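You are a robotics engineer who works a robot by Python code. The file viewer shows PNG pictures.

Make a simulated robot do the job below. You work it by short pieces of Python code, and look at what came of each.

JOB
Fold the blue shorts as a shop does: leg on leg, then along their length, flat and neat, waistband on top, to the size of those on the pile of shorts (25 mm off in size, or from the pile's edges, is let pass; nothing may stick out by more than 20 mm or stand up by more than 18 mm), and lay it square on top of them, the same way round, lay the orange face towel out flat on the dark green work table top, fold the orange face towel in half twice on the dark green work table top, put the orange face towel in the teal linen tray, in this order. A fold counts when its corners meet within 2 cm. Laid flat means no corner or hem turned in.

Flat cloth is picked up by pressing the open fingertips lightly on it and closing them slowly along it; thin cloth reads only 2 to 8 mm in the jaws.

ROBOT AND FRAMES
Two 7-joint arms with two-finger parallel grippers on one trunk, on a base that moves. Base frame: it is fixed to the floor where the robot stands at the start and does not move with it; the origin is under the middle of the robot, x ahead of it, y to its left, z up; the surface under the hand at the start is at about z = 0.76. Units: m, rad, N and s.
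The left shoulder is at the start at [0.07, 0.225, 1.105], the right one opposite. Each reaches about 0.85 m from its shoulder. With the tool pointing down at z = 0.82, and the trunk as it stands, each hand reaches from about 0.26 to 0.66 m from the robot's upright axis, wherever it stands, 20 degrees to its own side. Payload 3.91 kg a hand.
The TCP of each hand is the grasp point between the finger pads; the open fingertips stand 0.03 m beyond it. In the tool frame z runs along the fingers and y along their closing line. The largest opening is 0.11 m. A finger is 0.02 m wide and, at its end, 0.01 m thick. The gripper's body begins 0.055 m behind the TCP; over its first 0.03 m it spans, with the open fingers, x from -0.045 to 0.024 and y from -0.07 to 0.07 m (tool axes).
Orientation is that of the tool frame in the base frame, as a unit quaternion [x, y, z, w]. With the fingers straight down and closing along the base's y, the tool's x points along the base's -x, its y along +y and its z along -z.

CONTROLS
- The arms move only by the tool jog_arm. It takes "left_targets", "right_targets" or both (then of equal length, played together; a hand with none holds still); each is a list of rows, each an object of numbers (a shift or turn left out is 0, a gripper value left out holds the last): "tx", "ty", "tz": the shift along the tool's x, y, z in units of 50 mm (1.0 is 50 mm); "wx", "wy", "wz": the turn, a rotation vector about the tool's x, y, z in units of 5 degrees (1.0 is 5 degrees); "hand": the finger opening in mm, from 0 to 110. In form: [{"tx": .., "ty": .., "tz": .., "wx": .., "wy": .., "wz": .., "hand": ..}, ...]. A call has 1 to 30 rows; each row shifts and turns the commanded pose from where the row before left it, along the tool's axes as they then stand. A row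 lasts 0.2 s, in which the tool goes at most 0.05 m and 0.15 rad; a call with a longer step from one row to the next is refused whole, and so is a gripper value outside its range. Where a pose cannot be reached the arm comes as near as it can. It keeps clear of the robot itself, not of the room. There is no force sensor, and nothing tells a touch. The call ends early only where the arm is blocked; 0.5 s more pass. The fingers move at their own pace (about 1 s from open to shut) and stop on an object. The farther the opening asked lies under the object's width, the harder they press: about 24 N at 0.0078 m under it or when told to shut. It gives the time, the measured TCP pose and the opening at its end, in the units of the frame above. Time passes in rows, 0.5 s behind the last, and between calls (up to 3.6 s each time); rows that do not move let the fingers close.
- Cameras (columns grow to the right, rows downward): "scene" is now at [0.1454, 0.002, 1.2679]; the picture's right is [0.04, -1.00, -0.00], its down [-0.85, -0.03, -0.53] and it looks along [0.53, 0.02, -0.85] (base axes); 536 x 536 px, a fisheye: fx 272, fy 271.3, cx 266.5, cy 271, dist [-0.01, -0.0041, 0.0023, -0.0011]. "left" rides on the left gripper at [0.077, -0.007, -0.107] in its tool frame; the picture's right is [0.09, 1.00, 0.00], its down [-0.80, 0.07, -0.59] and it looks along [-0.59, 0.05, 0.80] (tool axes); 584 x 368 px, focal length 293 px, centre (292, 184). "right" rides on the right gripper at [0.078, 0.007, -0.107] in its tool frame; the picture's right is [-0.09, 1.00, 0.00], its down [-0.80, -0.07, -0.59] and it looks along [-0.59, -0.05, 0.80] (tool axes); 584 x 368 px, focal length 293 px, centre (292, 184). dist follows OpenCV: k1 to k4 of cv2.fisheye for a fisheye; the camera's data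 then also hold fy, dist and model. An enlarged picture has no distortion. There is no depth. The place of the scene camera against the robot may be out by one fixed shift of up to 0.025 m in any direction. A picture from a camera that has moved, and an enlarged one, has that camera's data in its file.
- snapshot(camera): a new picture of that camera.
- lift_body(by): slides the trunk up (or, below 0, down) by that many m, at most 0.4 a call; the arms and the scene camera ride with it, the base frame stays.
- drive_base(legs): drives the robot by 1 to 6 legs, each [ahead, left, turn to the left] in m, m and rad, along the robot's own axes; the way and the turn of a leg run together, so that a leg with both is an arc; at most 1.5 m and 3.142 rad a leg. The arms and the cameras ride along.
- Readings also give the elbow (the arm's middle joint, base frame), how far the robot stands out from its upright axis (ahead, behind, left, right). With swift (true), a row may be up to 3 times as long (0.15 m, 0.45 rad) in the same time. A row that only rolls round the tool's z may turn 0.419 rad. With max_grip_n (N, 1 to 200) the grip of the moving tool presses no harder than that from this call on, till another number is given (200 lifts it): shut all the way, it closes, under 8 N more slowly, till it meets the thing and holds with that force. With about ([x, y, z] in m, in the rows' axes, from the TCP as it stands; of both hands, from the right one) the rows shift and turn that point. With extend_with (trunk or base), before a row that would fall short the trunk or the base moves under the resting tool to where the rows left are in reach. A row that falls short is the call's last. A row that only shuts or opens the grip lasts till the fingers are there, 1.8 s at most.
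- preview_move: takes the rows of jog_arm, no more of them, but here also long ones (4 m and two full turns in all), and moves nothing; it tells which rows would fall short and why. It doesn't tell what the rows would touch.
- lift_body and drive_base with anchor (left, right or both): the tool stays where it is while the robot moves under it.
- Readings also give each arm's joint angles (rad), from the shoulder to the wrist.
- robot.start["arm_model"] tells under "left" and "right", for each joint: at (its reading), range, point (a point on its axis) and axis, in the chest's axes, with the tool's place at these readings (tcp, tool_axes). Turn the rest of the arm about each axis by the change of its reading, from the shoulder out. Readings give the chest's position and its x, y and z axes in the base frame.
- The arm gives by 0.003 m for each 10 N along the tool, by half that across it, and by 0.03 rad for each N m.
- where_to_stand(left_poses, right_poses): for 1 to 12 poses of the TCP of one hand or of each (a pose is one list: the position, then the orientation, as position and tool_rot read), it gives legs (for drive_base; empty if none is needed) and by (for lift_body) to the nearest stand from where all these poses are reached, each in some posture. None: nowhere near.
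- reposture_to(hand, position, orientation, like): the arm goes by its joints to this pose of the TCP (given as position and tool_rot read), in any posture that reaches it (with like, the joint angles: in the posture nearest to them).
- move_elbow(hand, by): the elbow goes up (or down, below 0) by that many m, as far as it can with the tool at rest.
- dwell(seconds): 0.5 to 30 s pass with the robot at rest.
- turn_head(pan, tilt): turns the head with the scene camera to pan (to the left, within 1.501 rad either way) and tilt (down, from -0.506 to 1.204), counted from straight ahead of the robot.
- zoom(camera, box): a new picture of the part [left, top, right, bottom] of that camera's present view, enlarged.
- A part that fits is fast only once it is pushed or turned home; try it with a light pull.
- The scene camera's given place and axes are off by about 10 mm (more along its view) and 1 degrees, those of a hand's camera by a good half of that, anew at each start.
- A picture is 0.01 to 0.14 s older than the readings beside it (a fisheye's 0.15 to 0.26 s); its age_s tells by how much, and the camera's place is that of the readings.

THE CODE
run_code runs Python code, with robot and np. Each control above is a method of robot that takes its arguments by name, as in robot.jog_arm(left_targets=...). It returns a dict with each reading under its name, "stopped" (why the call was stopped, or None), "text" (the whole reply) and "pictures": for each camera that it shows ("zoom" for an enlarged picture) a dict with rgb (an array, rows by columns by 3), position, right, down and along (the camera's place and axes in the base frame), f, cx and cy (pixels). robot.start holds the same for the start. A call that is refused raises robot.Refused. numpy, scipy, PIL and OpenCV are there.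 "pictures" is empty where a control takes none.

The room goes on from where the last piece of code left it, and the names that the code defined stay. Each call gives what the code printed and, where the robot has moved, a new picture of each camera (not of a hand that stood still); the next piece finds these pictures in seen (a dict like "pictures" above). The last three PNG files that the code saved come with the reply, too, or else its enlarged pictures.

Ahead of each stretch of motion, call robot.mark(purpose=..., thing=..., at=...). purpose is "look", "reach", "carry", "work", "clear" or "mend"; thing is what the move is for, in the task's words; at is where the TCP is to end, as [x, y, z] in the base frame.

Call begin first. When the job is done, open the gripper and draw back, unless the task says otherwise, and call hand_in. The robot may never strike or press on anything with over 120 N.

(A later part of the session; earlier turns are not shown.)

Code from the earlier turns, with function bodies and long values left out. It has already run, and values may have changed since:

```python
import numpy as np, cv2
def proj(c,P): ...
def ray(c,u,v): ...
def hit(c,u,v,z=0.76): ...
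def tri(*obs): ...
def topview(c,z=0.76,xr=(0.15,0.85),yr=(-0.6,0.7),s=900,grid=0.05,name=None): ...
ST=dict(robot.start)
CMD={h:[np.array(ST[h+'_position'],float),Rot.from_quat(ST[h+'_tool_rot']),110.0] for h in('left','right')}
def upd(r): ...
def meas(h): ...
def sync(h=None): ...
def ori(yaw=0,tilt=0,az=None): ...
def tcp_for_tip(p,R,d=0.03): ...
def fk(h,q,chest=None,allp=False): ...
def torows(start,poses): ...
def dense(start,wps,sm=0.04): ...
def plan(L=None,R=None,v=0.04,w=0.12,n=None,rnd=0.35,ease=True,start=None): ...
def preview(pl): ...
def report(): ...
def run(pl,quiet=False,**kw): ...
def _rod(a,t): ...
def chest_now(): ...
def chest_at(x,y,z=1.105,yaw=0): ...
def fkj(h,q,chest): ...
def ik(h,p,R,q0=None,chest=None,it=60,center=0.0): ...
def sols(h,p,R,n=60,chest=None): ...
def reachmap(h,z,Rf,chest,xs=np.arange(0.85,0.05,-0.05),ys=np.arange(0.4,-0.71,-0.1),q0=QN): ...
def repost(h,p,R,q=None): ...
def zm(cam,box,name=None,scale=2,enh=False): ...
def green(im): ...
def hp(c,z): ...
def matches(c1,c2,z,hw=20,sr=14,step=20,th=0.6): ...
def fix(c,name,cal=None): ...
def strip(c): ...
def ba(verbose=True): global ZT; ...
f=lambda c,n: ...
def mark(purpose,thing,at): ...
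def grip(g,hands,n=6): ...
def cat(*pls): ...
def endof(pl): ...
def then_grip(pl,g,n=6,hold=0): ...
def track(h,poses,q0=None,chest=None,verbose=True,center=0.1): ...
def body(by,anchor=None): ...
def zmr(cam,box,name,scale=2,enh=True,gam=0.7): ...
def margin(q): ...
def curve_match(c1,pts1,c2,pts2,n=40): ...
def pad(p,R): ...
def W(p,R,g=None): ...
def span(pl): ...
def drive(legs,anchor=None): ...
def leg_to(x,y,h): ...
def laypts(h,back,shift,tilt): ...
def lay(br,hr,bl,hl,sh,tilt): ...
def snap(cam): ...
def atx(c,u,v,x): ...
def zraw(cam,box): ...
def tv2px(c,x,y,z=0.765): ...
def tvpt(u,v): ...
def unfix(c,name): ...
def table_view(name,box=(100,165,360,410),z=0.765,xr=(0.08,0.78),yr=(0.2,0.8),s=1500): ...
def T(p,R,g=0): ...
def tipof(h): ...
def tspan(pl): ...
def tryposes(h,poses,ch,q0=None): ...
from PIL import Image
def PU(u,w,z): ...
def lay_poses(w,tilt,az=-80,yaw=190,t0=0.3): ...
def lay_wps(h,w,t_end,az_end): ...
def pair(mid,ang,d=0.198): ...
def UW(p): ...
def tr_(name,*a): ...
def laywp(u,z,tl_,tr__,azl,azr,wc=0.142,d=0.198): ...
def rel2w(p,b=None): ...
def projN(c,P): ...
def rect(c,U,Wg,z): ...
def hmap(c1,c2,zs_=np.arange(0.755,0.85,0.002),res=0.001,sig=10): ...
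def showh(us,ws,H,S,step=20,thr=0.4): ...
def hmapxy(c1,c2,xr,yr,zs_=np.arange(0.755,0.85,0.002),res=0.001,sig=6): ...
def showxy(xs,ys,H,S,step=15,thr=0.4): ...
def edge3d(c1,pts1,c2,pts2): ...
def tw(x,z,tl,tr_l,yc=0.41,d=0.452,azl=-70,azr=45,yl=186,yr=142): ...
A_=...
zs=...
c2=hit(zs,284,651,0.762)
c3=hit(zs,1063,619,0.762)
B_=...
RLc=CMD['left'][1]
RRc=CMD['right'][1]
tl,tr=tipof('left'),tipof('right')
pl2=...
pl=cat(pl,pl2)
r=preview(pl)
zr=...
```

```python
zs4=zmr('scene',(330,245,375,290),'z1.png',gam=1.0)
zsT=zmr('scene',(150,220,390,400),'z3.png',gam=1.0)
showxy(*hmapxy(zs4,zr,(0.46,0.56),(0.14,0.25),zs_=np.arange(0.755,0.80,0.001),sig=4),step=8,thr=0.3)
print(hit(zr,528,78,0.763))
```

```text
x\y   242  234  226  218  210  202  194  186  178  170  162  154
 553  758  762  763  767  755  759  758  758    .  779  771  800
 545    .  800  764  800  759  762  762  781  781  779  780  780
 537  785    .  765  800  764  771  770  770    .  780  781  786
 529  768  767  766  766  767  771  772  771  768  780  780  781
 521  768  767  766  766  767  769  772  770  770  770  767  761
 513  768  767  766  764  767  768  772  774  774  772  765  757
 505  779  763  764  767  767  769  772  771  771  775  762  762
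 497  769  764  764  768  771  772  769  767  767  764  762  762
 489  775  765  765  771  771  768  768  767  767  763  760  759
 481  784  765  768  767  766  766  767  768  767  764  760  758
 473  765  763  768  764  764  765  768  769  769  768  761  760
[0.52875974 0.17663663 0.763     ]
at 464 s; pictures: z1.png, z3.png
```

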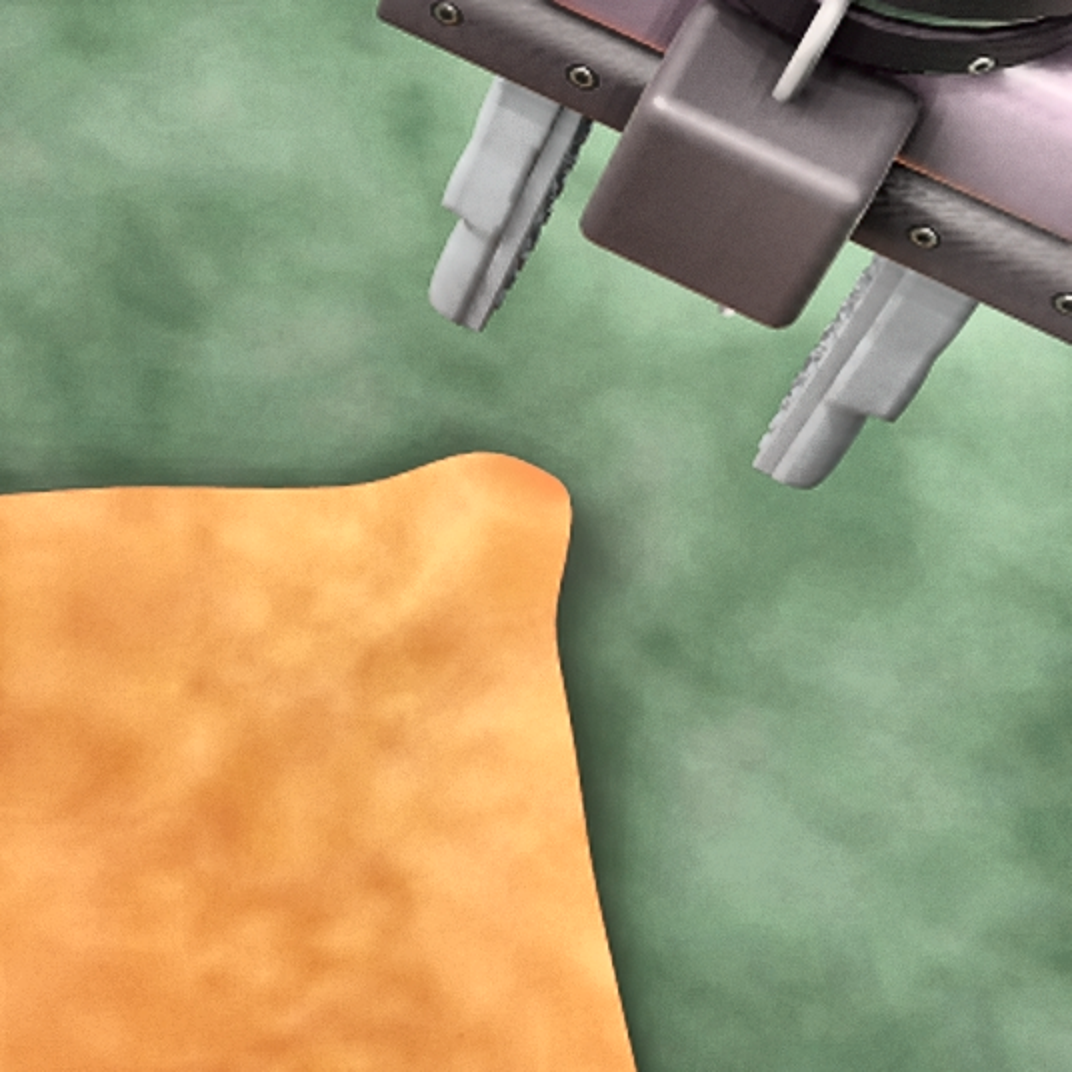

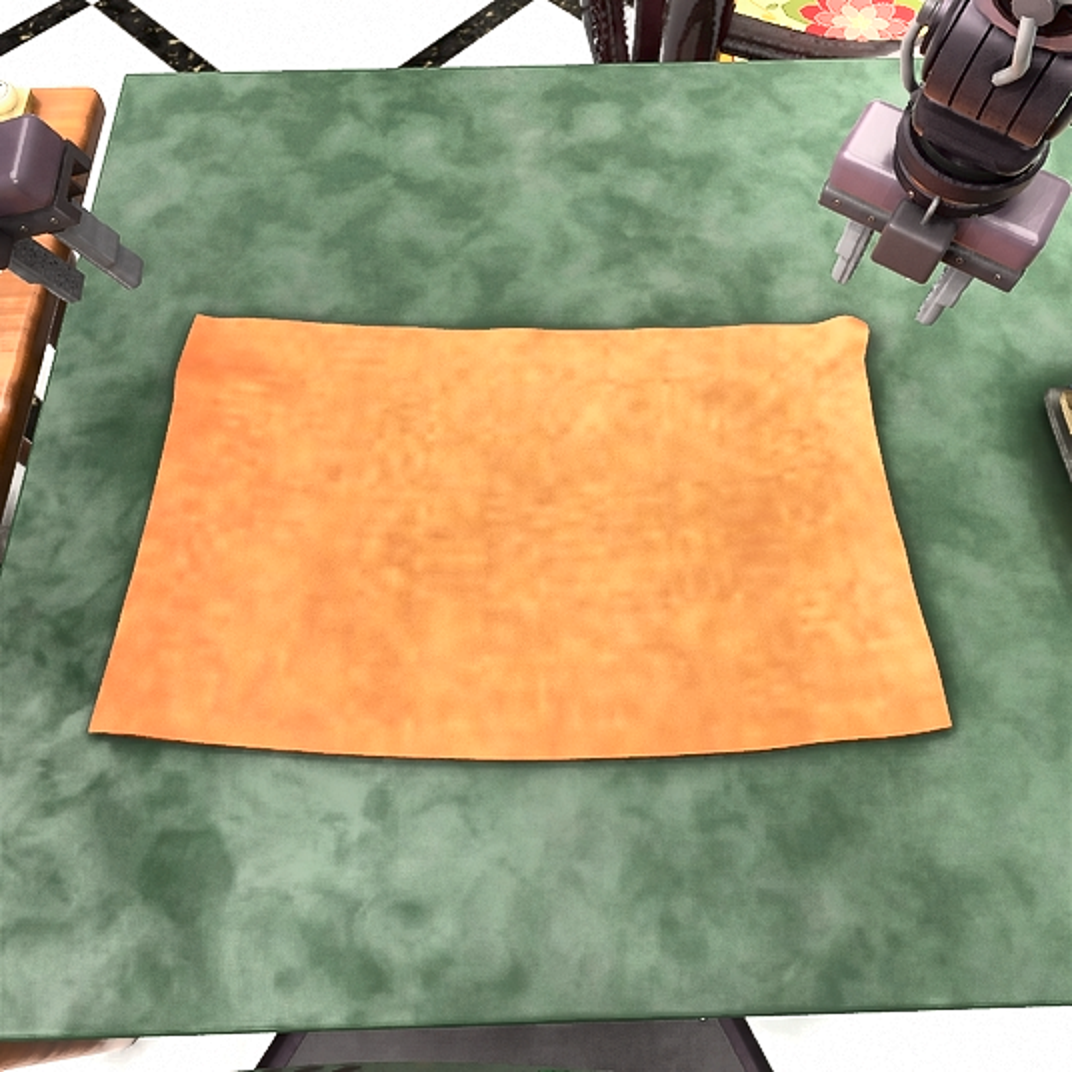

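```python
K={k:hit(zsT,u,v,0.764) for k,(u,v) in dict(C1=(197,315),C2=(89,731),C3=(952,725)).items()}; K['C4']=hit(zr,528,78,0.763)
for k in K: print(k,K[k].round(4))
def foldposes(a,b,te,ts=0,azs=0,yaw=180,sgn=1,tf=0):
    out=[]
    for s,hh in [(0,0),(0.25,0.11),(0.5,0.19),(0.75,0.11),(1,0.01)]:
        p_=a+(b-a)*s; p_[2]=0.762+hh
        ty=sgn*te*s; tx=tf
        tl_=np.hypot(tx,ty); az=np.degrees(np.arctan2(ty,tx))
        out.append(T(p_,ori(yaw,tl_,az)))
    return out
nA=np.array([0.245,0.648,0]); fA=np.array([0.49,0.65,0]); nB=np.array([0.27,0.175,0]); fB=np.array([0.51,0.19,0])
res=[]
for direction in ('l2r','r2l'):
  for farh in ('left','right'):
    nearh='right' if farh=='left' else 'left'
    for (x,y,h) in [(-0.05,0.40,0),(-0.05,0.30,0),(-0.05,0.5,0),(-0.08,0.40,0),(-0.06,0.3,0.3),(-0.07,0.5,-0.3)]:
      for z in (1.22,1.3):
        ch=chest_at(x,y,z,h)
        if direction=='l2r': pf=foldposes(fA,fB,20,sgn=1,tf=15); pn=foldposes(nA,nB,20,sgn=1)
        else: pf=foldposes(fB,fA,20,sgn=-1,tf=15); pn=foldposes(nB,nA,20,sgn=-1)
        a=tryposes(farh,pf,ch,q0=ST[farh+'_joint angles']); b=tryposes(nearh,pn,ch,q0=ST[nearh+'_joint angles'])
        res.append((a[0][0]+b[0][0],direction,farh,(x,y,h),z,np.round(a[0],3).tolist(),np.round(b[0],3).tolist()))
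for r_ in sorted(res,key=lambda t:t[0])[:16]: print(r_[1:])
```

```text
C1 [0.5117 0.6578 0.764 ]
C2 [0.2221 0.6572 0.764 ]
C3 [0.2504 0.1616 0.764 ]
C4 [0.5288 0.1766 0.763 ]
('l2r', 'left', (-0.05, 0.3, 0), 1.22, [0.013, -0.02], [0.116, -0.02])
('l2r', 'right', (-0.06, 0.3, 0.3), 1.3, [0.09, -0.02], [0.044, -0.02])
('l2r', 'left', (-0.07, 0.5, -0.3), 1.22, [0.105, -0.02], [0.035, -0.02])
('r2l', 'right', (-0.05, 0.5, 0), 1.22, [0.037, -0.02], [0.104, -0.02])
('r2l', 'left', (-0.07, 0.5, -0.3), 1.3, [0.085, -0.02], [0.056, -0.02])
('l2r', 'left', (-0.05, 0.4, 0), 1.22, [0.101, -0.02], [0.047, -0.02])
('l2r', 'left', (-0.07, 0.5, -0.3), 1.3, [0.129, -0.02], [0.021, -0.02])
('r2l', 'right', (-0.06, 0.3, 0.3), 1.22, [0.13, -0.02], [0.022, -0.02])
('l2r', 'left', (-0.05, 0.3, 0), 1.3, [0.038, -0.02], [0.117, -0.02])
('r2l', 'left', (-0.05, 0.4, 0), 1.3, [0.065, -0.02], [0.09, -0.02])
('r2l', 'right', (-0.05, 0.4, 0), 1.22, [0.127, -0.02], [0.03, -0.02])
('r2l', 'right', (-0.05, 0.5, 0), 1.3, [0.058, -0.02], [0.103, -0.02])
('l2r', 'right', (-0.05, 0.4, 0), 1.3, [0.088, -0.02], [0.076, -0.02])
('l2r', 'left', (-0.05, 0.4, 0), 1.3, [0.119, -0.02], [0.047, -0.02])
('l2r', 'left', (-0.08, 0.4, 0), 1.3, [0.132, -0.02], [0.036, -0.02])
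('l2r', 'left', (-0.06, 0.3, 0.3), 1.22, [0.11, -0.02], [0.061, -0.02])
at 464 s; pictures: none, as the robot has not moved
```

```python
for farh in ('left','right'):
    nearh='right' if farh=='left' else 'left'
    pf=foldposes(fA,fB,22,sgn=1,tf=8); pn=foldposes(nA,nB,22,sgn=1)
    for nm,sl,stands in (('first',slice(0,3),[(-0.0535,0.40,0),(-0.06,0.45,0),(-0.06,0.5,0),(-0.06,0.45,0.2),(-0.06,0.55,0)]),('second',slice(2,5),[(-0.04,0.3,0),(-0.04,0.25,0),(-0.04,0.2,0),(-0.04,0.3,-0.2),(-0.04,0.15,0)])):
        for (x,y,h) in stands:
            o=[]
            for z in (1.215,1.28):
                ch=chest_at(x,y,z,h)
                a=tryposes(farh,pf[sl],ch,q0=ST[farh+'_joint angles']); b=tryposes(nearh,pn[sl],ch,q0=ST[nearh+'_joint angles'])
                o.append((z,np.round(a[0],3).tolist(),np.round(b[0],3).tolist()))
            print('far',farh,nm,(x,y,h),o)
```

```text
far left first (-0.0535, 0.4, 0) [(1.215, [0.0, -0.14], [0.047, -0.02]), (1.28, [0.0, -0.13], [0.021, -0.02])]
far left first (-0.06, 0.45, 0) [(1.215, [0.0, -0.11], [0.006, -0.02]), (1.28, [0.0, -0.08], [0.021, -0.02])]
far left first (-0.06, 0.5, 0) [(1.215, [0.009, -0.02], [0.0, -0.11]), (1.28, [0.009, -0.02], [0.0, -0.13])]
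far left first (-0.06, 0.45, 0.2) [(1.215, [0.033, -0.02], [0.0, -0.02]), (1.28, [0.033, -0.02], [0.0, -0.1])]
far left first (-0.06, 0.55, 0) [(1.215, [0.045, -0.02], [0.0, -0.07]), (1.28, [0.045, -0.02], [0.0, -0.14])]
far left second (-0.04, 0.3, 0) [(1.215, [0.031, -0.02], [0.0, -0.25]), (1.28, [0.047, -0.02], [0.0, -0.37])]
far left second (-0.04, 0.25, 0) [(1.215, [0.0, -0.02], [0.0, -0.29]), (1.28, [0.008, -0.02], [0.0, -0.27])]
far left second (-0.04, 0.2, 0) [(1.215, [0.01, -0.02], [0.0, -0.13]), (1.28, [0.0, -0.07], [0.0, -0.11])]
far left second (-0.04, 0.3, -0.2) [(1.215, [0.027, -0.02], [0.0, -0.25]), (1.28, [0.0, -0.04], [0.0, -0.23])]
far left second (-0.04, 0.15, 0) [(1.215, [0.0, -0.07], [0.014, -0.02]), (1.28, [0.0, -0.06], [0.015, -0.02])]
far right first (-0.0535, 0.4, 0) [(1.215, [0.089, -0.02], [0.0, -0.2]), (1.28, [0.096, -0.02], [0.0, -0.18])]
far right first (-0.06, 0.45, 0) [(1.215, [0.052, -0.02], [0.0, -0.24]), (1.28, [0.069, -0.02], [0.0, -0.21])]
far right first (-0.06, 0.5, 0) [(1.215, [0.021, -0.02], [0.0, -0.12]), (1.28, [0.016, -0.02], [0.0, -0.08])]
far right first (-0.06, 0.45, 0.2) [(1.215, [0.0, -0.02], [0.0, -0.07]), (1.28, [0.0, -0.02], [0.0, -0.04])]
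far right first (-0.06, 0.55, 0) [(1.215, [0.0, -0.1], [0.008, -0.02]), (1.28, [0.0, -0.02], [0.013, -0.02])]
far right second (-0.04, 0.3, 0) [(1.215, [0.0, -0.33], [0.061, -0.02]), (1.28, [0.0, -0.33], [0.06, -0.02])]
far right second (-0.04, 0.25, 0) [(1.215, [0.0, -0.16], [0.024, -0.02]), (1.28, [0.0, -0.16], [0.025, -0.02])]
far right second (-0.04, 0.2, 0) [(1.215, [0.014, -0.02], [0.001, -0.02]), (1.28, [0.016, -0.02], [0.0, -0.05])]
far right second (-0.04, 0.3, -0.2) [(1.215, [0.001, -0.02], [0.011, -0.02]), (1.28, [0.003, -0.02], [0.014, -0.02])]
far right second (-0.04, 0.15, 0) [(1.215, [0.054, -0.02], [0.008, -0.02]), (1.28, [0.056, -0.02], [0.0, -0.07])]
at 464 s; pictures: none, as the robot has not moved
```

```python
mark('reach','orange face towel',[0.243,0.646,0.82])
drive([leg_to(-0.062,0.478,0.0)],anchor='left')
Rg=ori(180,5,-90)
pl=plan(L=[T([0.488,0.675,0.825],ori(182,12,-80),34),T([0.491,0.647,0.79],Rg,34)],
        R=[T([0.33,0.50,0.86],ori(170,4,0),34),T([0.243,0.646,0.79],Rg,34)],v=0.04,w=0.13)
r=preview(pl)
if 'every row' in r['text']:
    run(pl)
    cl=snap('left'); cr=snap('right')
    topview(cl,0.764,(0.43,0.56),(0.58,0.72),5000,0.01,'l.png')
    topview(cr,0.764,(0.18,0.31),(0.58,0.72),5000,0.01,'r.png')
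else: print(r['text'])
```

```text
STOPPED stopped in leg 1: the robot was blocked (the scanner: something stands in the base's way); the commanded pose is now the measured one time_s: 466.8
left_position: [0.4828, 0.7022, 0.8694]
left_tool_rot: [0.984, 0.033, 0.054, 0.165]
left_opening: 0.0357
left_joint angles: [1.749, 0.953, -2.143, 1.567, -0.846, 0.295, -0.841]
left_elbow: [0.1997, 0.8877, 1.2372]
right_position: [0.4873, 0.2235, 0.8846]
right_tool_rot: [0.963, -0.259, 0.07, 0.005]
right_opening: 0.0394
right_joint angles: [1.815, 0.613, -2.154, 1.609, -1.087, 0.042, -0.059]
right_elbow: [0.2679, 0.0466, 1.2641]
trunk travel left (down, up): [-0.71, 0.23]
robot x, y, heading: [-0.0557, 0.4276, 0.002]
stands out: [0.625, 0.265, 0.537, 0.464]
chest position: [-0.0487, 0.4294, 1.2148]
chest axes: [[1.0, 0.0038, -0.0046], [-0.0038, 1.0, -0.0006], [0.0046, 0.0006, 1.0]]
head pan, tilt: [0.037, 1.004]
stopped in leg 1: the robot was blocked (the scanner: something stands in the base's way); the commanded pose is now the measured one
14 rows: right hand would fall short: row 12, 13, 14 (row 12: the arm would meet the robot's body; short by 0.024 m and 0.035 rad; no clear posture reaches the last pose from here; it does with the base 0.0 m ahead and 0.1 to the left; it does with the tool turned by [0.262, 0.0, 0.0] rad about the base axes; with extend_with the robot looks for a place from which the rows are in reach)
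right hand would fall short: row 12, 13, 14 (row 12: the arm would meet the robot's body; short by 0.024 m and 0.035 rad; no clear posture reaches the last pose from here; it does with the base 0.0 m ahead and 0.1 to the left; it does with the tool turned by [0.262, 0.0, 0.0] rad about the base axes; with extend_with the robot looks for a place from which the rows are in reach)
at 467 s; pictures: scene, right
```

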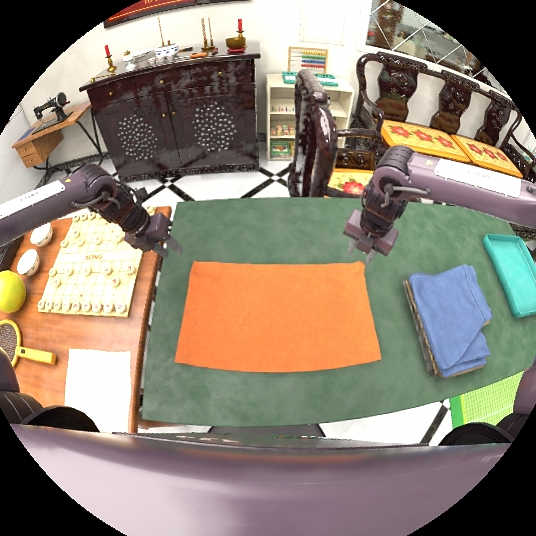

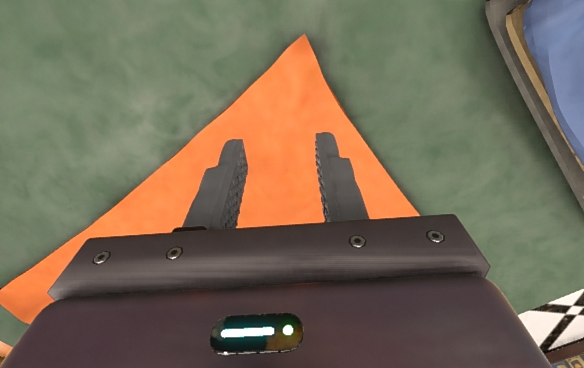

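```python
c=snap('scene'); cc=dict(c); cc['position']=np.array(c['position'])+np.array([-0.197+0.0487,0.3627-0.4294,0.001])
print('foot',hit(cc,207,390,0.0),hit(cc,177,393,0.0))
pf=foldposes(fA,fB,10,sgn=1,tf=14); pn=foldposes(nA,nB,10,sgn=1)
for (x,y,h) in [(-0.08,0.44,0.25),(-0.08,0.44,0.15),(-0.075,0.43,0.2),(-0.1,0.46,0.1)]:
    ch=chest_at(x,y,1.215,h)
    print((x,y,h),tryposes('left',pf[:3],ch,q0=ST['left_joint angles']),tryposes('right',pn[:3],ch,q0=ST['right_joint angles']))
```

```text
foot [0.09828507 0.67455932 0.        ] [0.06100798 0.83119578 0.        ]
(-0.08, 0.44, 0.25) ((np.float64(0.013), -0.02), [1.7, -0.4, -1.6, 0.7, -1.4, -0.1, -0.7]) ((np.float64(0.0), -0.11), [2.0, 0.7, -1.9, 2.4, -1.2, 0.2, 0.3])
(-0.08, 0.44, 0.15) ((np.float64(0.0), -0.11), [1.8, -0.3, -1.9, 0.9, -1.3, 0.2, -0.5]) ((np.float64(0.0), -0.09), [2.0, 0.6, -1.9, 2.3, -1.2, 0.2, 0.3])
(-0.075, 0.43, 0.2) ((np.float64(0.0), -0.08), [1.8, -0.3, -1.9, 0.9, -1.3, 0.2, -0.5]) ((np.float64(0.0), -0.12), [2.0, 0.6, -1.9, 2.4, -1.2, 0.2, 0.3])
(-0.1, 0.46, 0.1) ((np.float64(0.0), -0.06), [1.8, -0.3, -1.9, 0.7, -1.4, 0.2, -0.6]) ((np.float64(0.0), -0.11), [2.0, 0.6, -1.9, 2.3, -1.2, 0.2, 0.1])
at 467 s; pictures: none, as the robot has not moved
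```

```python
mark('reach','orange face towel',[0.243,0.646,0.82])
drive([leg_to(-0.085,0.437,0.17)],anchor='left')
pl=plan(L=[T([0.488,0.675,0.825],ori(182,12,-75),34),T([0.491,0.647,0.79],Rg,34)],
        R=[T([0.33,0.53,0.85],ori(172,4,0),34),T([0.243,0.646,0.79],Rg,34)],v=0.04,w=0.13)
r=preview(pl)
if 'every row' in r['text']:
    run(pl)
    cl=snap('left'); cr=snap('right')
    topview(cl,0.764,(0.43,0.56),(0.58,0.72),5000,0.01,'l.png')
    topview(cr,0.764,(0.18,0.31),(0.58,0.72),5000,0.01,'r.png')
else: print(r['text'])
```

```text
12 rows: right hand would fall short: row 12 (row 12: the arm would meet the robot's body; short by 0.014 m and 0.017 rad; another posture of the arm reaches the last pose; with extend_with the robot looks for a place from which the rows are in reach)
right hand would fall short: row 12 (row 12: the arm would meet the robot's body; short by 0.014 m and 0.017 rad; another posture of the arm reaches the last pose; with extend_with the robot looks for a place from which the rows are in reach)
at 469 s; pictures: scene, right
```

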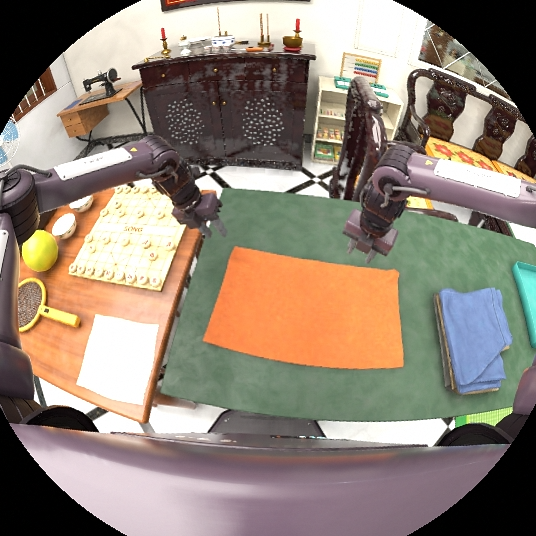

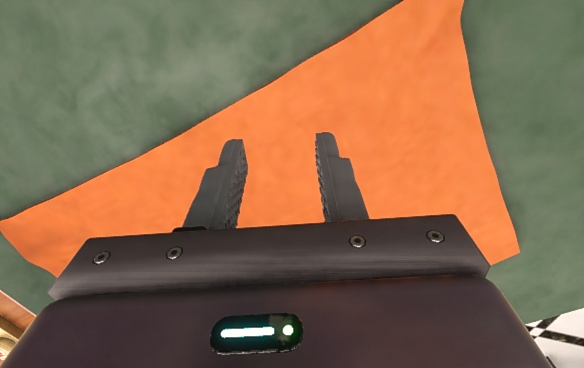

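```python
def lean(yaw,tx,ty): 
    return ori(yaw,np.hypot(tx,ty),np.degrees(np.arctan2(ty,tx)))
for tx,ty in [(0,0),(-5,-3),(-8,-4),(-5,0),(0,3)]:
    Rn=lean(180,tx,ty)
    pl=plan(L=[T([0.488,0.675,0.825],ori(182,12,-75),34),T([0.491,0.647,0.79],Rg,34),T([0.491,0.647,0.76],Rg,34)],
        R=[T([0.33,0.53,0.85],ori(172,4,0),34),T([0.243,0.646,0.79],Rn,34),T([0.243,0.646,0.76],Rn,34)],v=0.04,w=0.13)
    print(tx,ty); r=preview(pl)
```

```text
0 0
13 rows: every row is in reach
-5 -3
13 rows: every row is in reach
-8 -4
13 rows: right hand would fall short: row 12 (row 12: the arm would meet the robot's body; short by 0.008 m and 0.017 rad; another posture of the arm reaches the last pose; with extend_with the robot looks for a place from which the rows are in reach)
-5 0
13 rows: every row is in reach
0 3
13 rows: every row is in reach
at 469 s; pictures: scene
```

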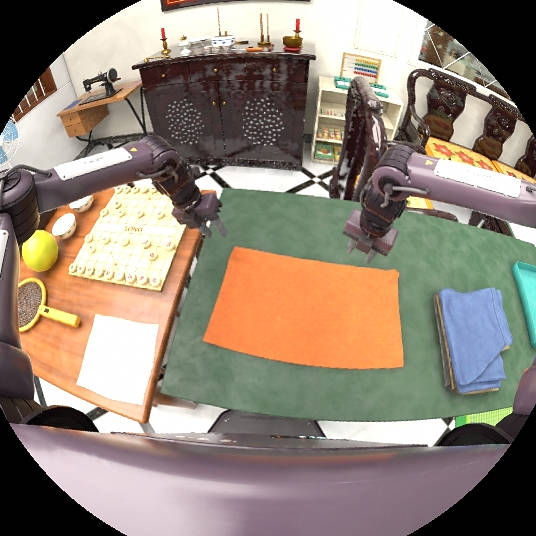

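```python
Rn=lean(180,-1,-2.5)
pl=plan(L=[T([0.488,0.675,0.825],ori(182,12,-75),34),T([0.491,0.647,0.785],Rg,34)],
        R=[T([0.33,0.53,0.85],ori(172,4,0),34),T([0.243,0.646,0.785],Rn,34)],v=0.04,w=0.13)
r=preview(pl)
if 'every row' in r['text']:
    mark('reach','orange face towel',[0.243,0.646,0.815])
    run(pl)
    cl=snap('left'); cr=snap('right')
    topview(cl,0.764,(0.43,0.56),(0.58,0.72),5000,0.01,'l.png')
    topview(cr,0.764,(0.18,0.31),(0.58,0.72),5000,0.01,'r.png')
else: print(r['text'])
```

```text
12 rows: every row is in reach
left [0.4902 0.6477 0.8156] err [-0.8 -1.9  0.7] rot err 0.2 open 0.0335 q [ 1.57  0.17 -2.19  0.96 -0.98  0.4  -0.84]
right [0.2429 0.649  0.8133] err [-0.6  1.7 -1.7] rot err 0.2 open 0.0345 q [ 1.51 -0.36 -2.    1.25 -1.2   0.1   0.24]
t 472.5 base [-0.0826, 0.4344, 0.172] chest [-0.0781, 0.4409, 1.2167]
at 473 s; pictures: scene, right, left, l.png, r.png
```

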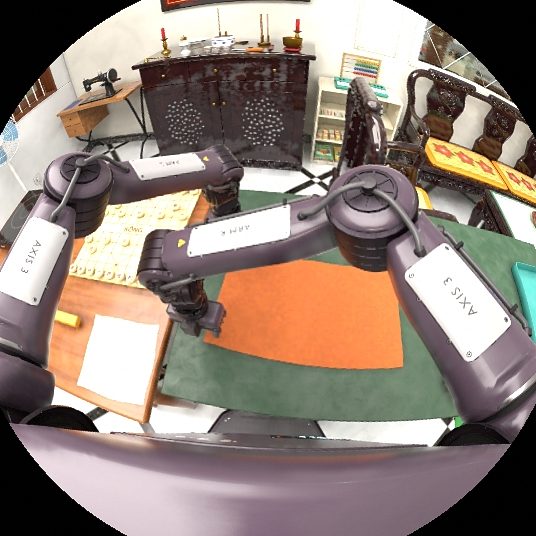

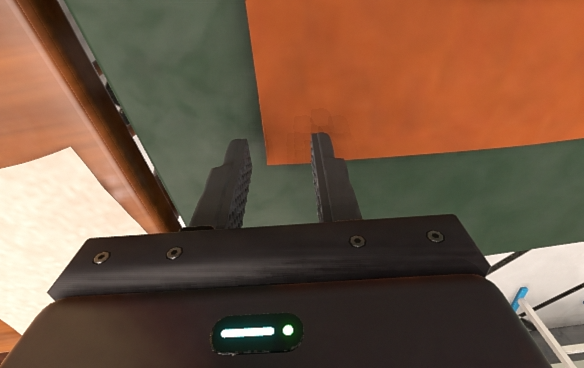

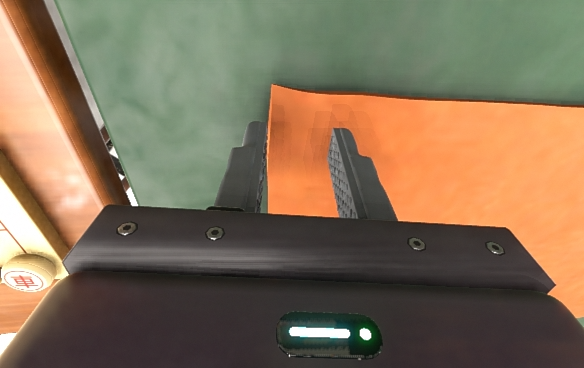

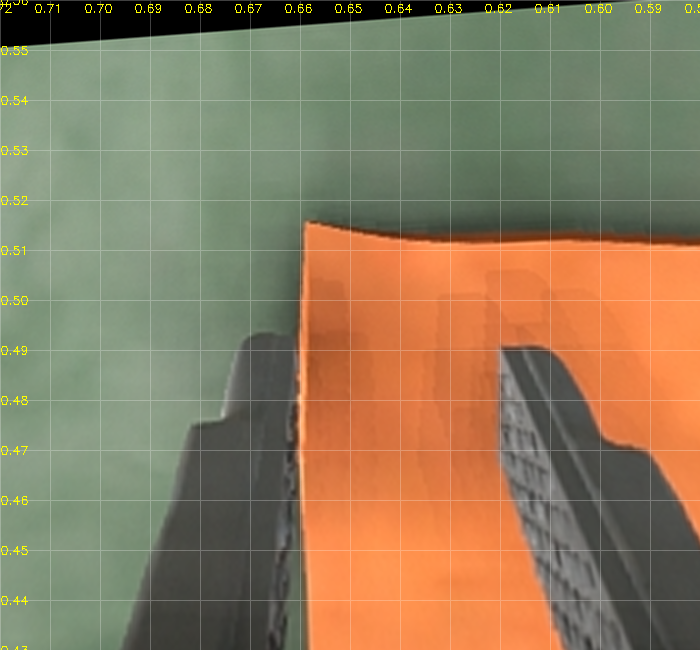

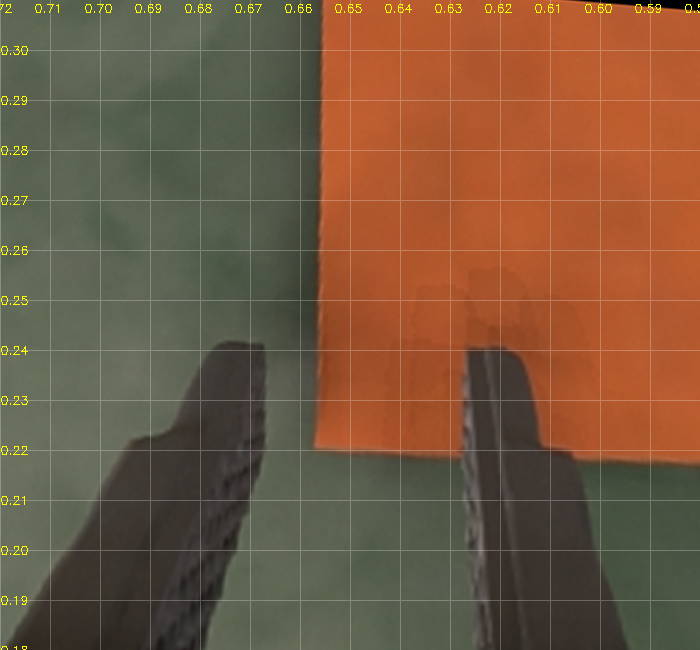

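```python
pl=plan(L=[T([0.494,0.651,0.7605],Rg,34)],R=[T([0.2415,0.6445,0.7615],Rn,34)],v=0.01)
pl2=plan(L=[T([0.494,0.644,0.7605],Rg,0)],R=[T([0.2415,0.6375,0.7610],Rn,0)],n=8,ease=False,start=endof(pl))
pl=then_grip(cat(pl,pl2),0,n=1,hold=2)
r=preview(pl)
if 'every row' in r['text']:
    mark('reach','orange face towel',[0.2415,0.6375,0.792])
    run(pl,max_grip_n=12)
    zl=zmr('left',(190,50,410,210),'z3.png',gam=1.0)
    zr=zmr('right',(170,60,390,220),'z2.png',gam=1.0)
    zs=zmr('scene',(175,290,255,370),'z1.png',gam=1.0)
else: print(r['text'])
```

```text
15 rows: every row is in reach
left [0.4932 0.6467 0.7924] err [-0.8  0.1  2. ] rot err 0.5 open 0.004 q [ 1.52  0.14 -2.21  0.89 -0.94  0.41 -0.85]
right [0.2429 0.6403 0.7935] err [0.9 1.5 2.5] rot err 0.4 open 0.0051 q [ 1.43 -0.34 -1.99  1.23 -1.22  0.02  0.2 ]
t 480.0 base [-0.0826, 0.4344, 0.172] chest [-0.0793, 0.4398, 1.2155]
at 480 s; pictures: scene, right, left, z3.png, z2.png, z1.png
```

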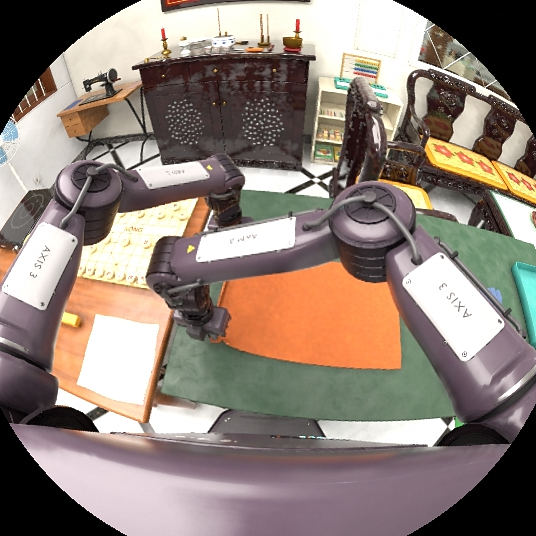

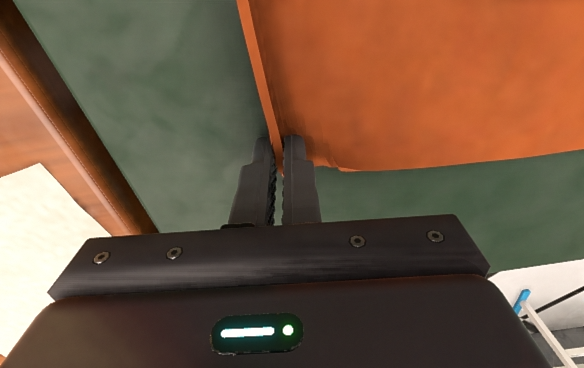

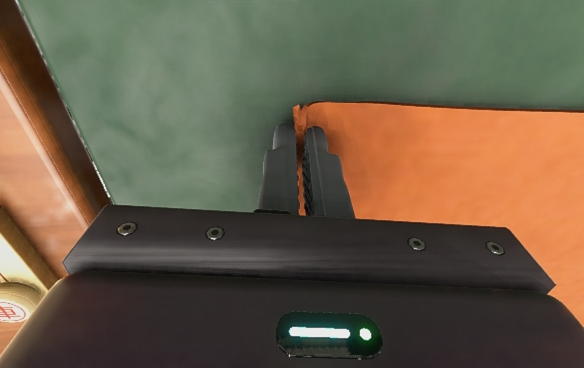

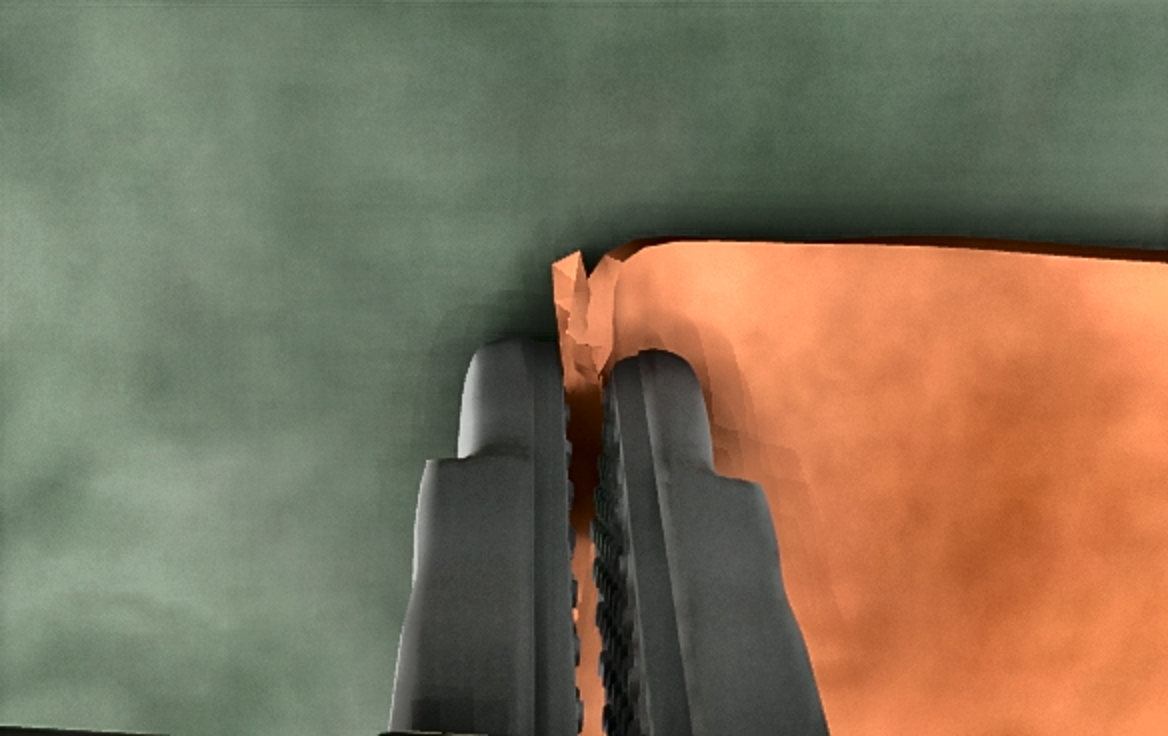

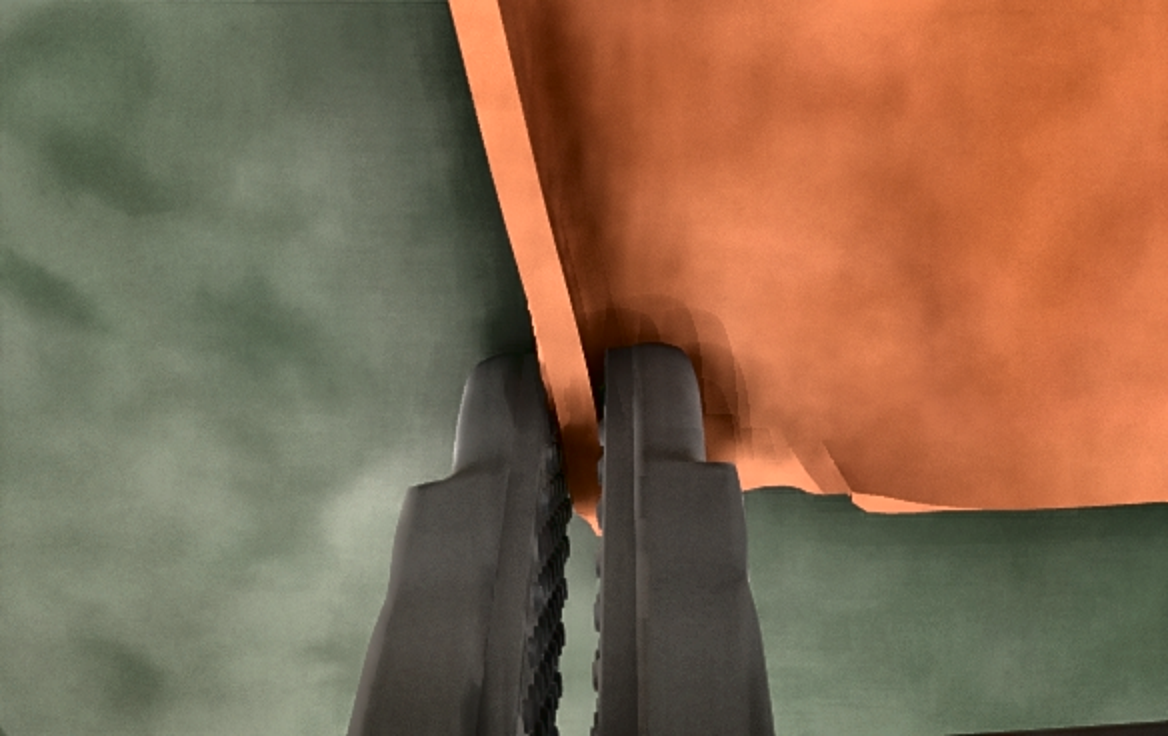

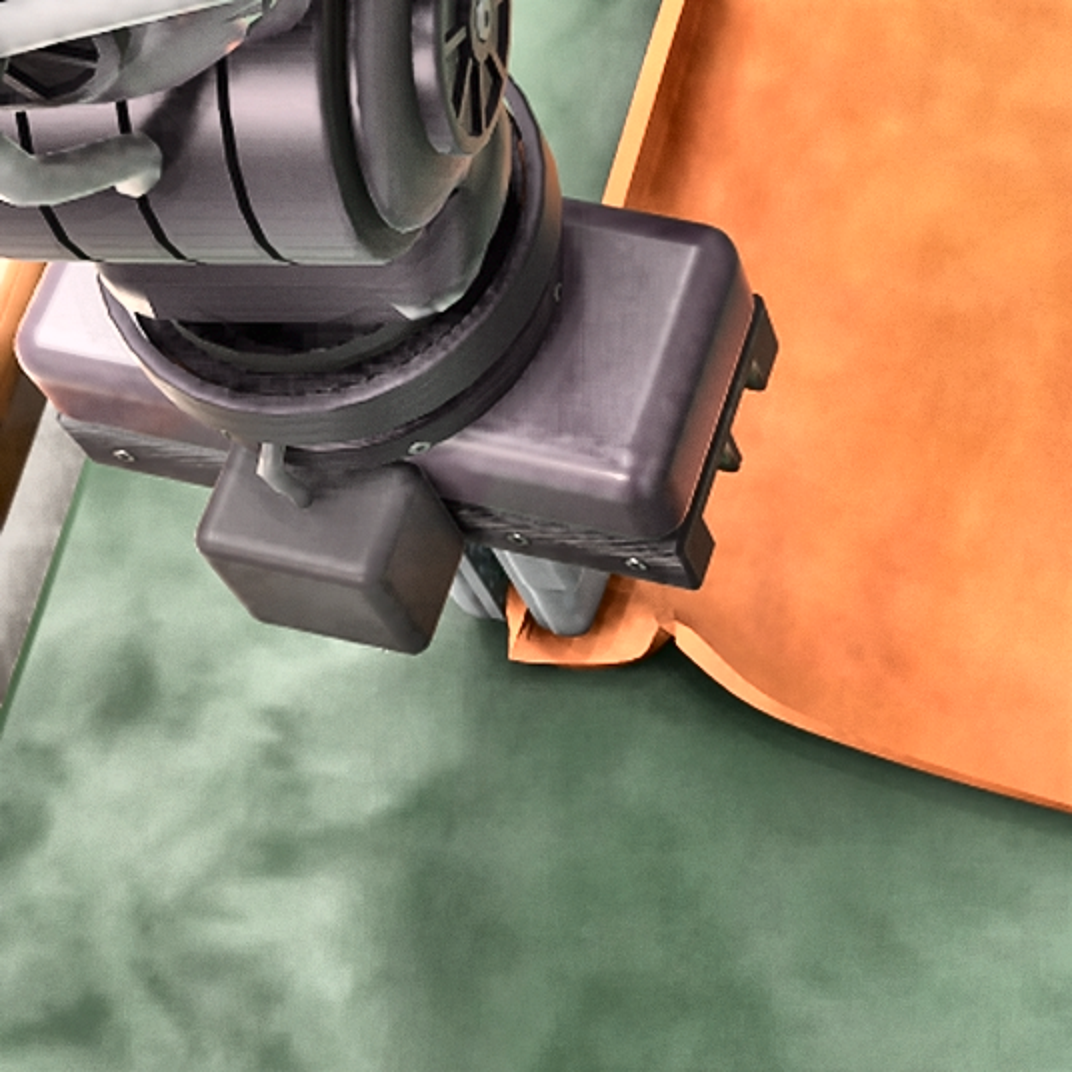

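```python
def f1(y,h,tyl,txl,tyr,txr,s):
    return T([0.494+0.019*s,y+0.003+0.006*s,0.763+h],lean(180+3*s,txl,tyl)),T([0.2425+0.024*s,y-0.003-0.002*s,0.763+h],lean(180+3*s,txr,tyr))
A_=[f1(0.628,0.022,-4,2,-1,0,0.03),f1(0.54,0.095,-2,9,4,0,0.22),f1(0.445,0.172,0,17,8,0,0.42)]
pl=plan(L=[a[0] for a in A_],R=[a[1] for a in A_],v=[0.012,0.025,0.025])
r=preview(pl)
if 'every row' in r['text']:
    mark('work','orange face towel',[0.38,0.445,0.965])
    run(pl)
    c=snap('scene'); Image.fromarray(c['rgb']).resize((1072,1072)).save('s.png')
else: print(r['text'])
```

```text
13 rows: every row is in reach
left [0.4907 0.4484 0.9656] err [-2.5 -2.1  1.9] rot err 0.2 open 0.0038 q [ 1.83 -0.1  -1.95  1.19 -1.16  0.12 -0.38]
right [0.2537 0.438  0.9668] err [1.1 1.  2.1] rot err 0.4 open 0.0031 q [ 1.83  0.58 -1.77  2.29 -1.26  0.08  0.3 ]
t 483.8 base [-0.0826, 0.4344, 0.172] chest [-0.0779, 0.4376, 1.216]
at 484 s; pictures: scene, right, left, s.png
```

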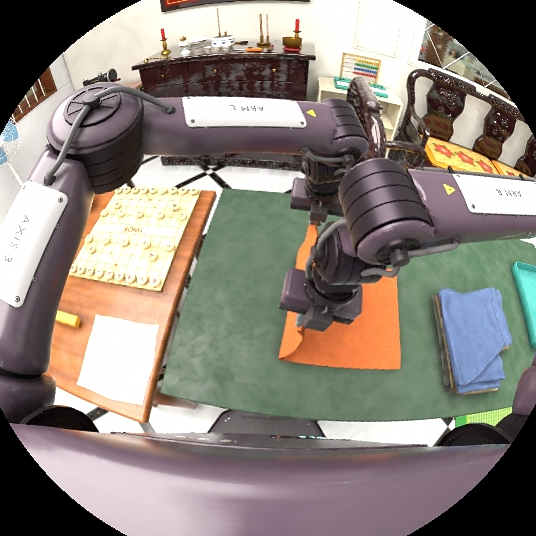

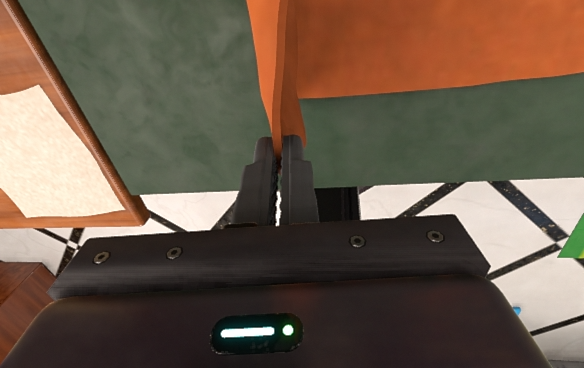

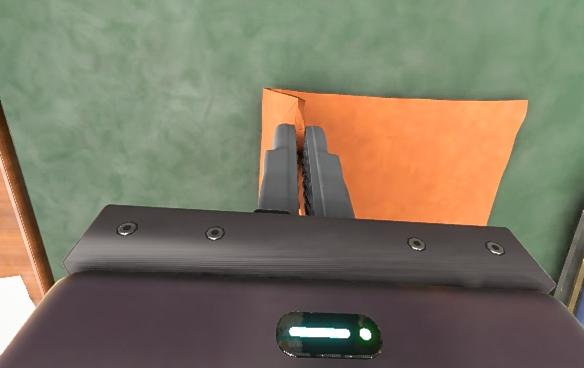

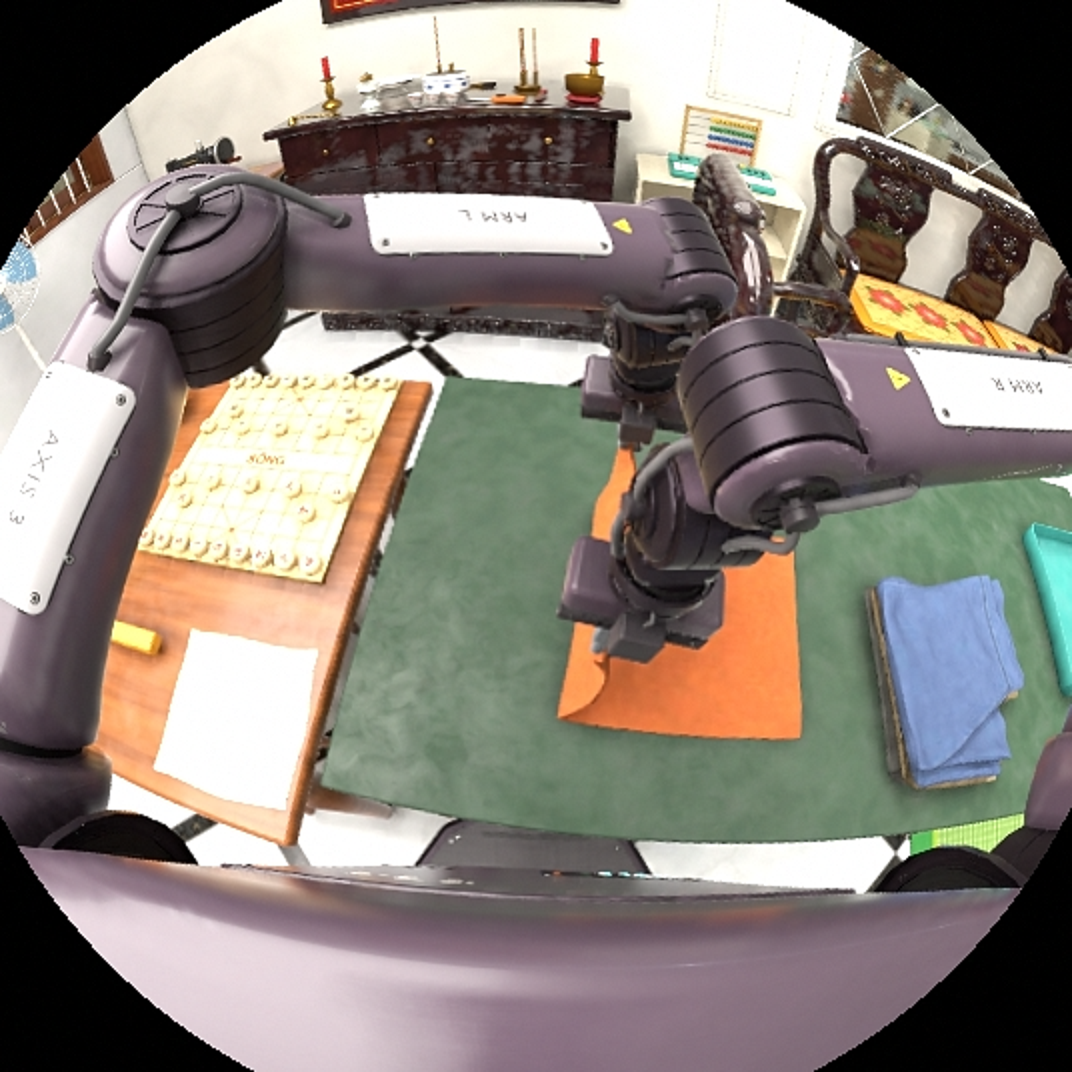

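```python
cl=snap('left'); c=snap('scene')
print('C4',hit(cl,528,100,0.763),'C3',hit(c,400.5,369.5,0.764))
B_=[f1(0.445,0.172,0,17,8,0,0.42),f1(0.39,0.18,3,16,8,3,0.55),f1(0.28,0.085,8,14,8,10,0.8),f1(0.195,0.012,12,14,6,14,1.0)]
B_=[f1(0.445,0.172,0,17,0,8,0.42),f1(0.39,0.18,3,16,3,8,0.55),f1(0.28,0.085,8,14,10,6,0.8),f1(0.195,0.012,12,14,14,5,1.0)]
for (x,y,h) in [(-0.075,0.27,0.03),(-0.06,0.28,0.05),(-0.06,0.26,0.1),(-0.05,0.25,0.17),(-0.06,0.3,0.0),(-0.05,0.28,0.0)]:
    ch=chest_at(x,y,1.215,h)
    d=np.array([0.2537-x,0.438-y]); rel=[d[0]*np.cos(h)+d[1]*np.sin(h),-d[0]*np.sin(h)+d[1]*np.cos(h)]
    print((x,y,h),np.round(rel,3),tryposes('left',[b[0] for b in B_],ch,q0=ST['left_joint angles']),tryposes('right',[b[1] for b in B_],ch,q0=ST['right_joint angles']))
print(CMD['right'][1].as_matrix().round(2))
```

```text
C4 [0.53787227 0.17855259 0.763     ] C3 [0.24113105 0.16780523 0.764     ]
(-0.075, 0.27, 0.03) [0.334 0.158] ((np.float64(0.0), -0.02), [1.1, -0.4, -1.0, 0.4, -1.0, -1.1, -1.3]) ((np.float64(0.0), -0.07), [1.3, 0.8, -1.9, 2.1, -0.9, -0.4, -0.4])
(-0.06, 0.28, 0.05) [0.321 0.142] ((np.float64(0.0), -0.02), [1.0, -0.4, -0.9, 0.5, -0.9, -1.3, -1.4]) ((np.float64(0.0), -0.11), [1.3, 0.9, -1.9, 2.2, -0.9, -0.5, -0.5])
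(-0.06, 0.26, 0.1) [0.33  0.146] ((np.float64(0.0), -0.02), [1.0, -0.4, -0.9, 0.5, -0.9, -1.3, -1.4]) ((np.float64(0.0), -0.1), [1.3, 0.9, -1.9, 2.2, -0.9, -0.5, -0.4])
(-0.05, 0.25, 0.17) [0.331 0.134] ((np.float64(0.0), -0.02), [0.8, -0.4, -0.9, 0.7, -0.6, -1.4, -1.8]) ((np.float64(0.0), -0.12), [1.3, 0.9, -2.0, 2.3, -0.9, -0.5, -0.3])
(-0.06, 0.3, 0.0) [0.314 0.138] ((np.float64(0.0), -0.02), [1.0, -0.4, -0.9, 0.5, -0.9, -1.3, -1.3]) ((np.float64(0.0), -0.12), [1.3, 0.9, -1.9, 2.2, -0.9, -0.4, -0.5])
(-0.05, 0.28, 0.0) [0.304 0.158] ((np.float64(0.0), -0.02), [1.2, -0.4, -1.4, 0.4, -1.3, -0.8, -0.9]) ((np.float64(0.0), -0.05), [1.3, 0.8, -2.0, 2.2, -0.9, -0.5, -0.5])
[[ 1.    0.02  0.  ]
 [ 0.02 -0.99  0.14]
 [ 0.   -0.14 -0.99]]
at 485 s; pictures: none, as the robot has not moved
```

```python
ok=None
for yv in (0.385,0.40,0.415):
    A_=[f1(yv,0.178,-2,19,8,0,0.54)]
    pl=plan(L=[a[0] for a in A_],R=[a[1] for a in A_],v=0.02)
    r=preview(pl)
    if 'every row' in r['text']: ok=yv; break
print(ok)
if ok:
    mark('work','orange face towel',[0.38,ok,0.97])
    run(pl,quiet=True)
    drive([leg_to(-0.055,0.235,0.04)],anchor='both')
    report()
    table_view('tv.png',box=(130,200,400,440),z=0.764,xr=(0.15,0.6),yr=(0.08,0.56),s=2000)
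```

```text
5 rows: every row is in reach
0.385
left [0.493  0.3918 0.9695] err [0. 0. 0.] rot err 0.0 open 0.0037 q [ 1.93  0.59 -2.01  1.76 -1.1  -0.04 -0.42]
right [0.2569 0.3785 0.9705] err [0. 0. 0.] rot err 0.0 open 0.0031 q [ 1.83 -0.06 -1.7   1.83 -1.24  0.16  0.36]
t 490.9 base [-0.055, 0.2356, 0.038] chest [-0.0498, 0.2386, 1.2138]
at 491 s; pictures: scene, right, left, tv.png
```

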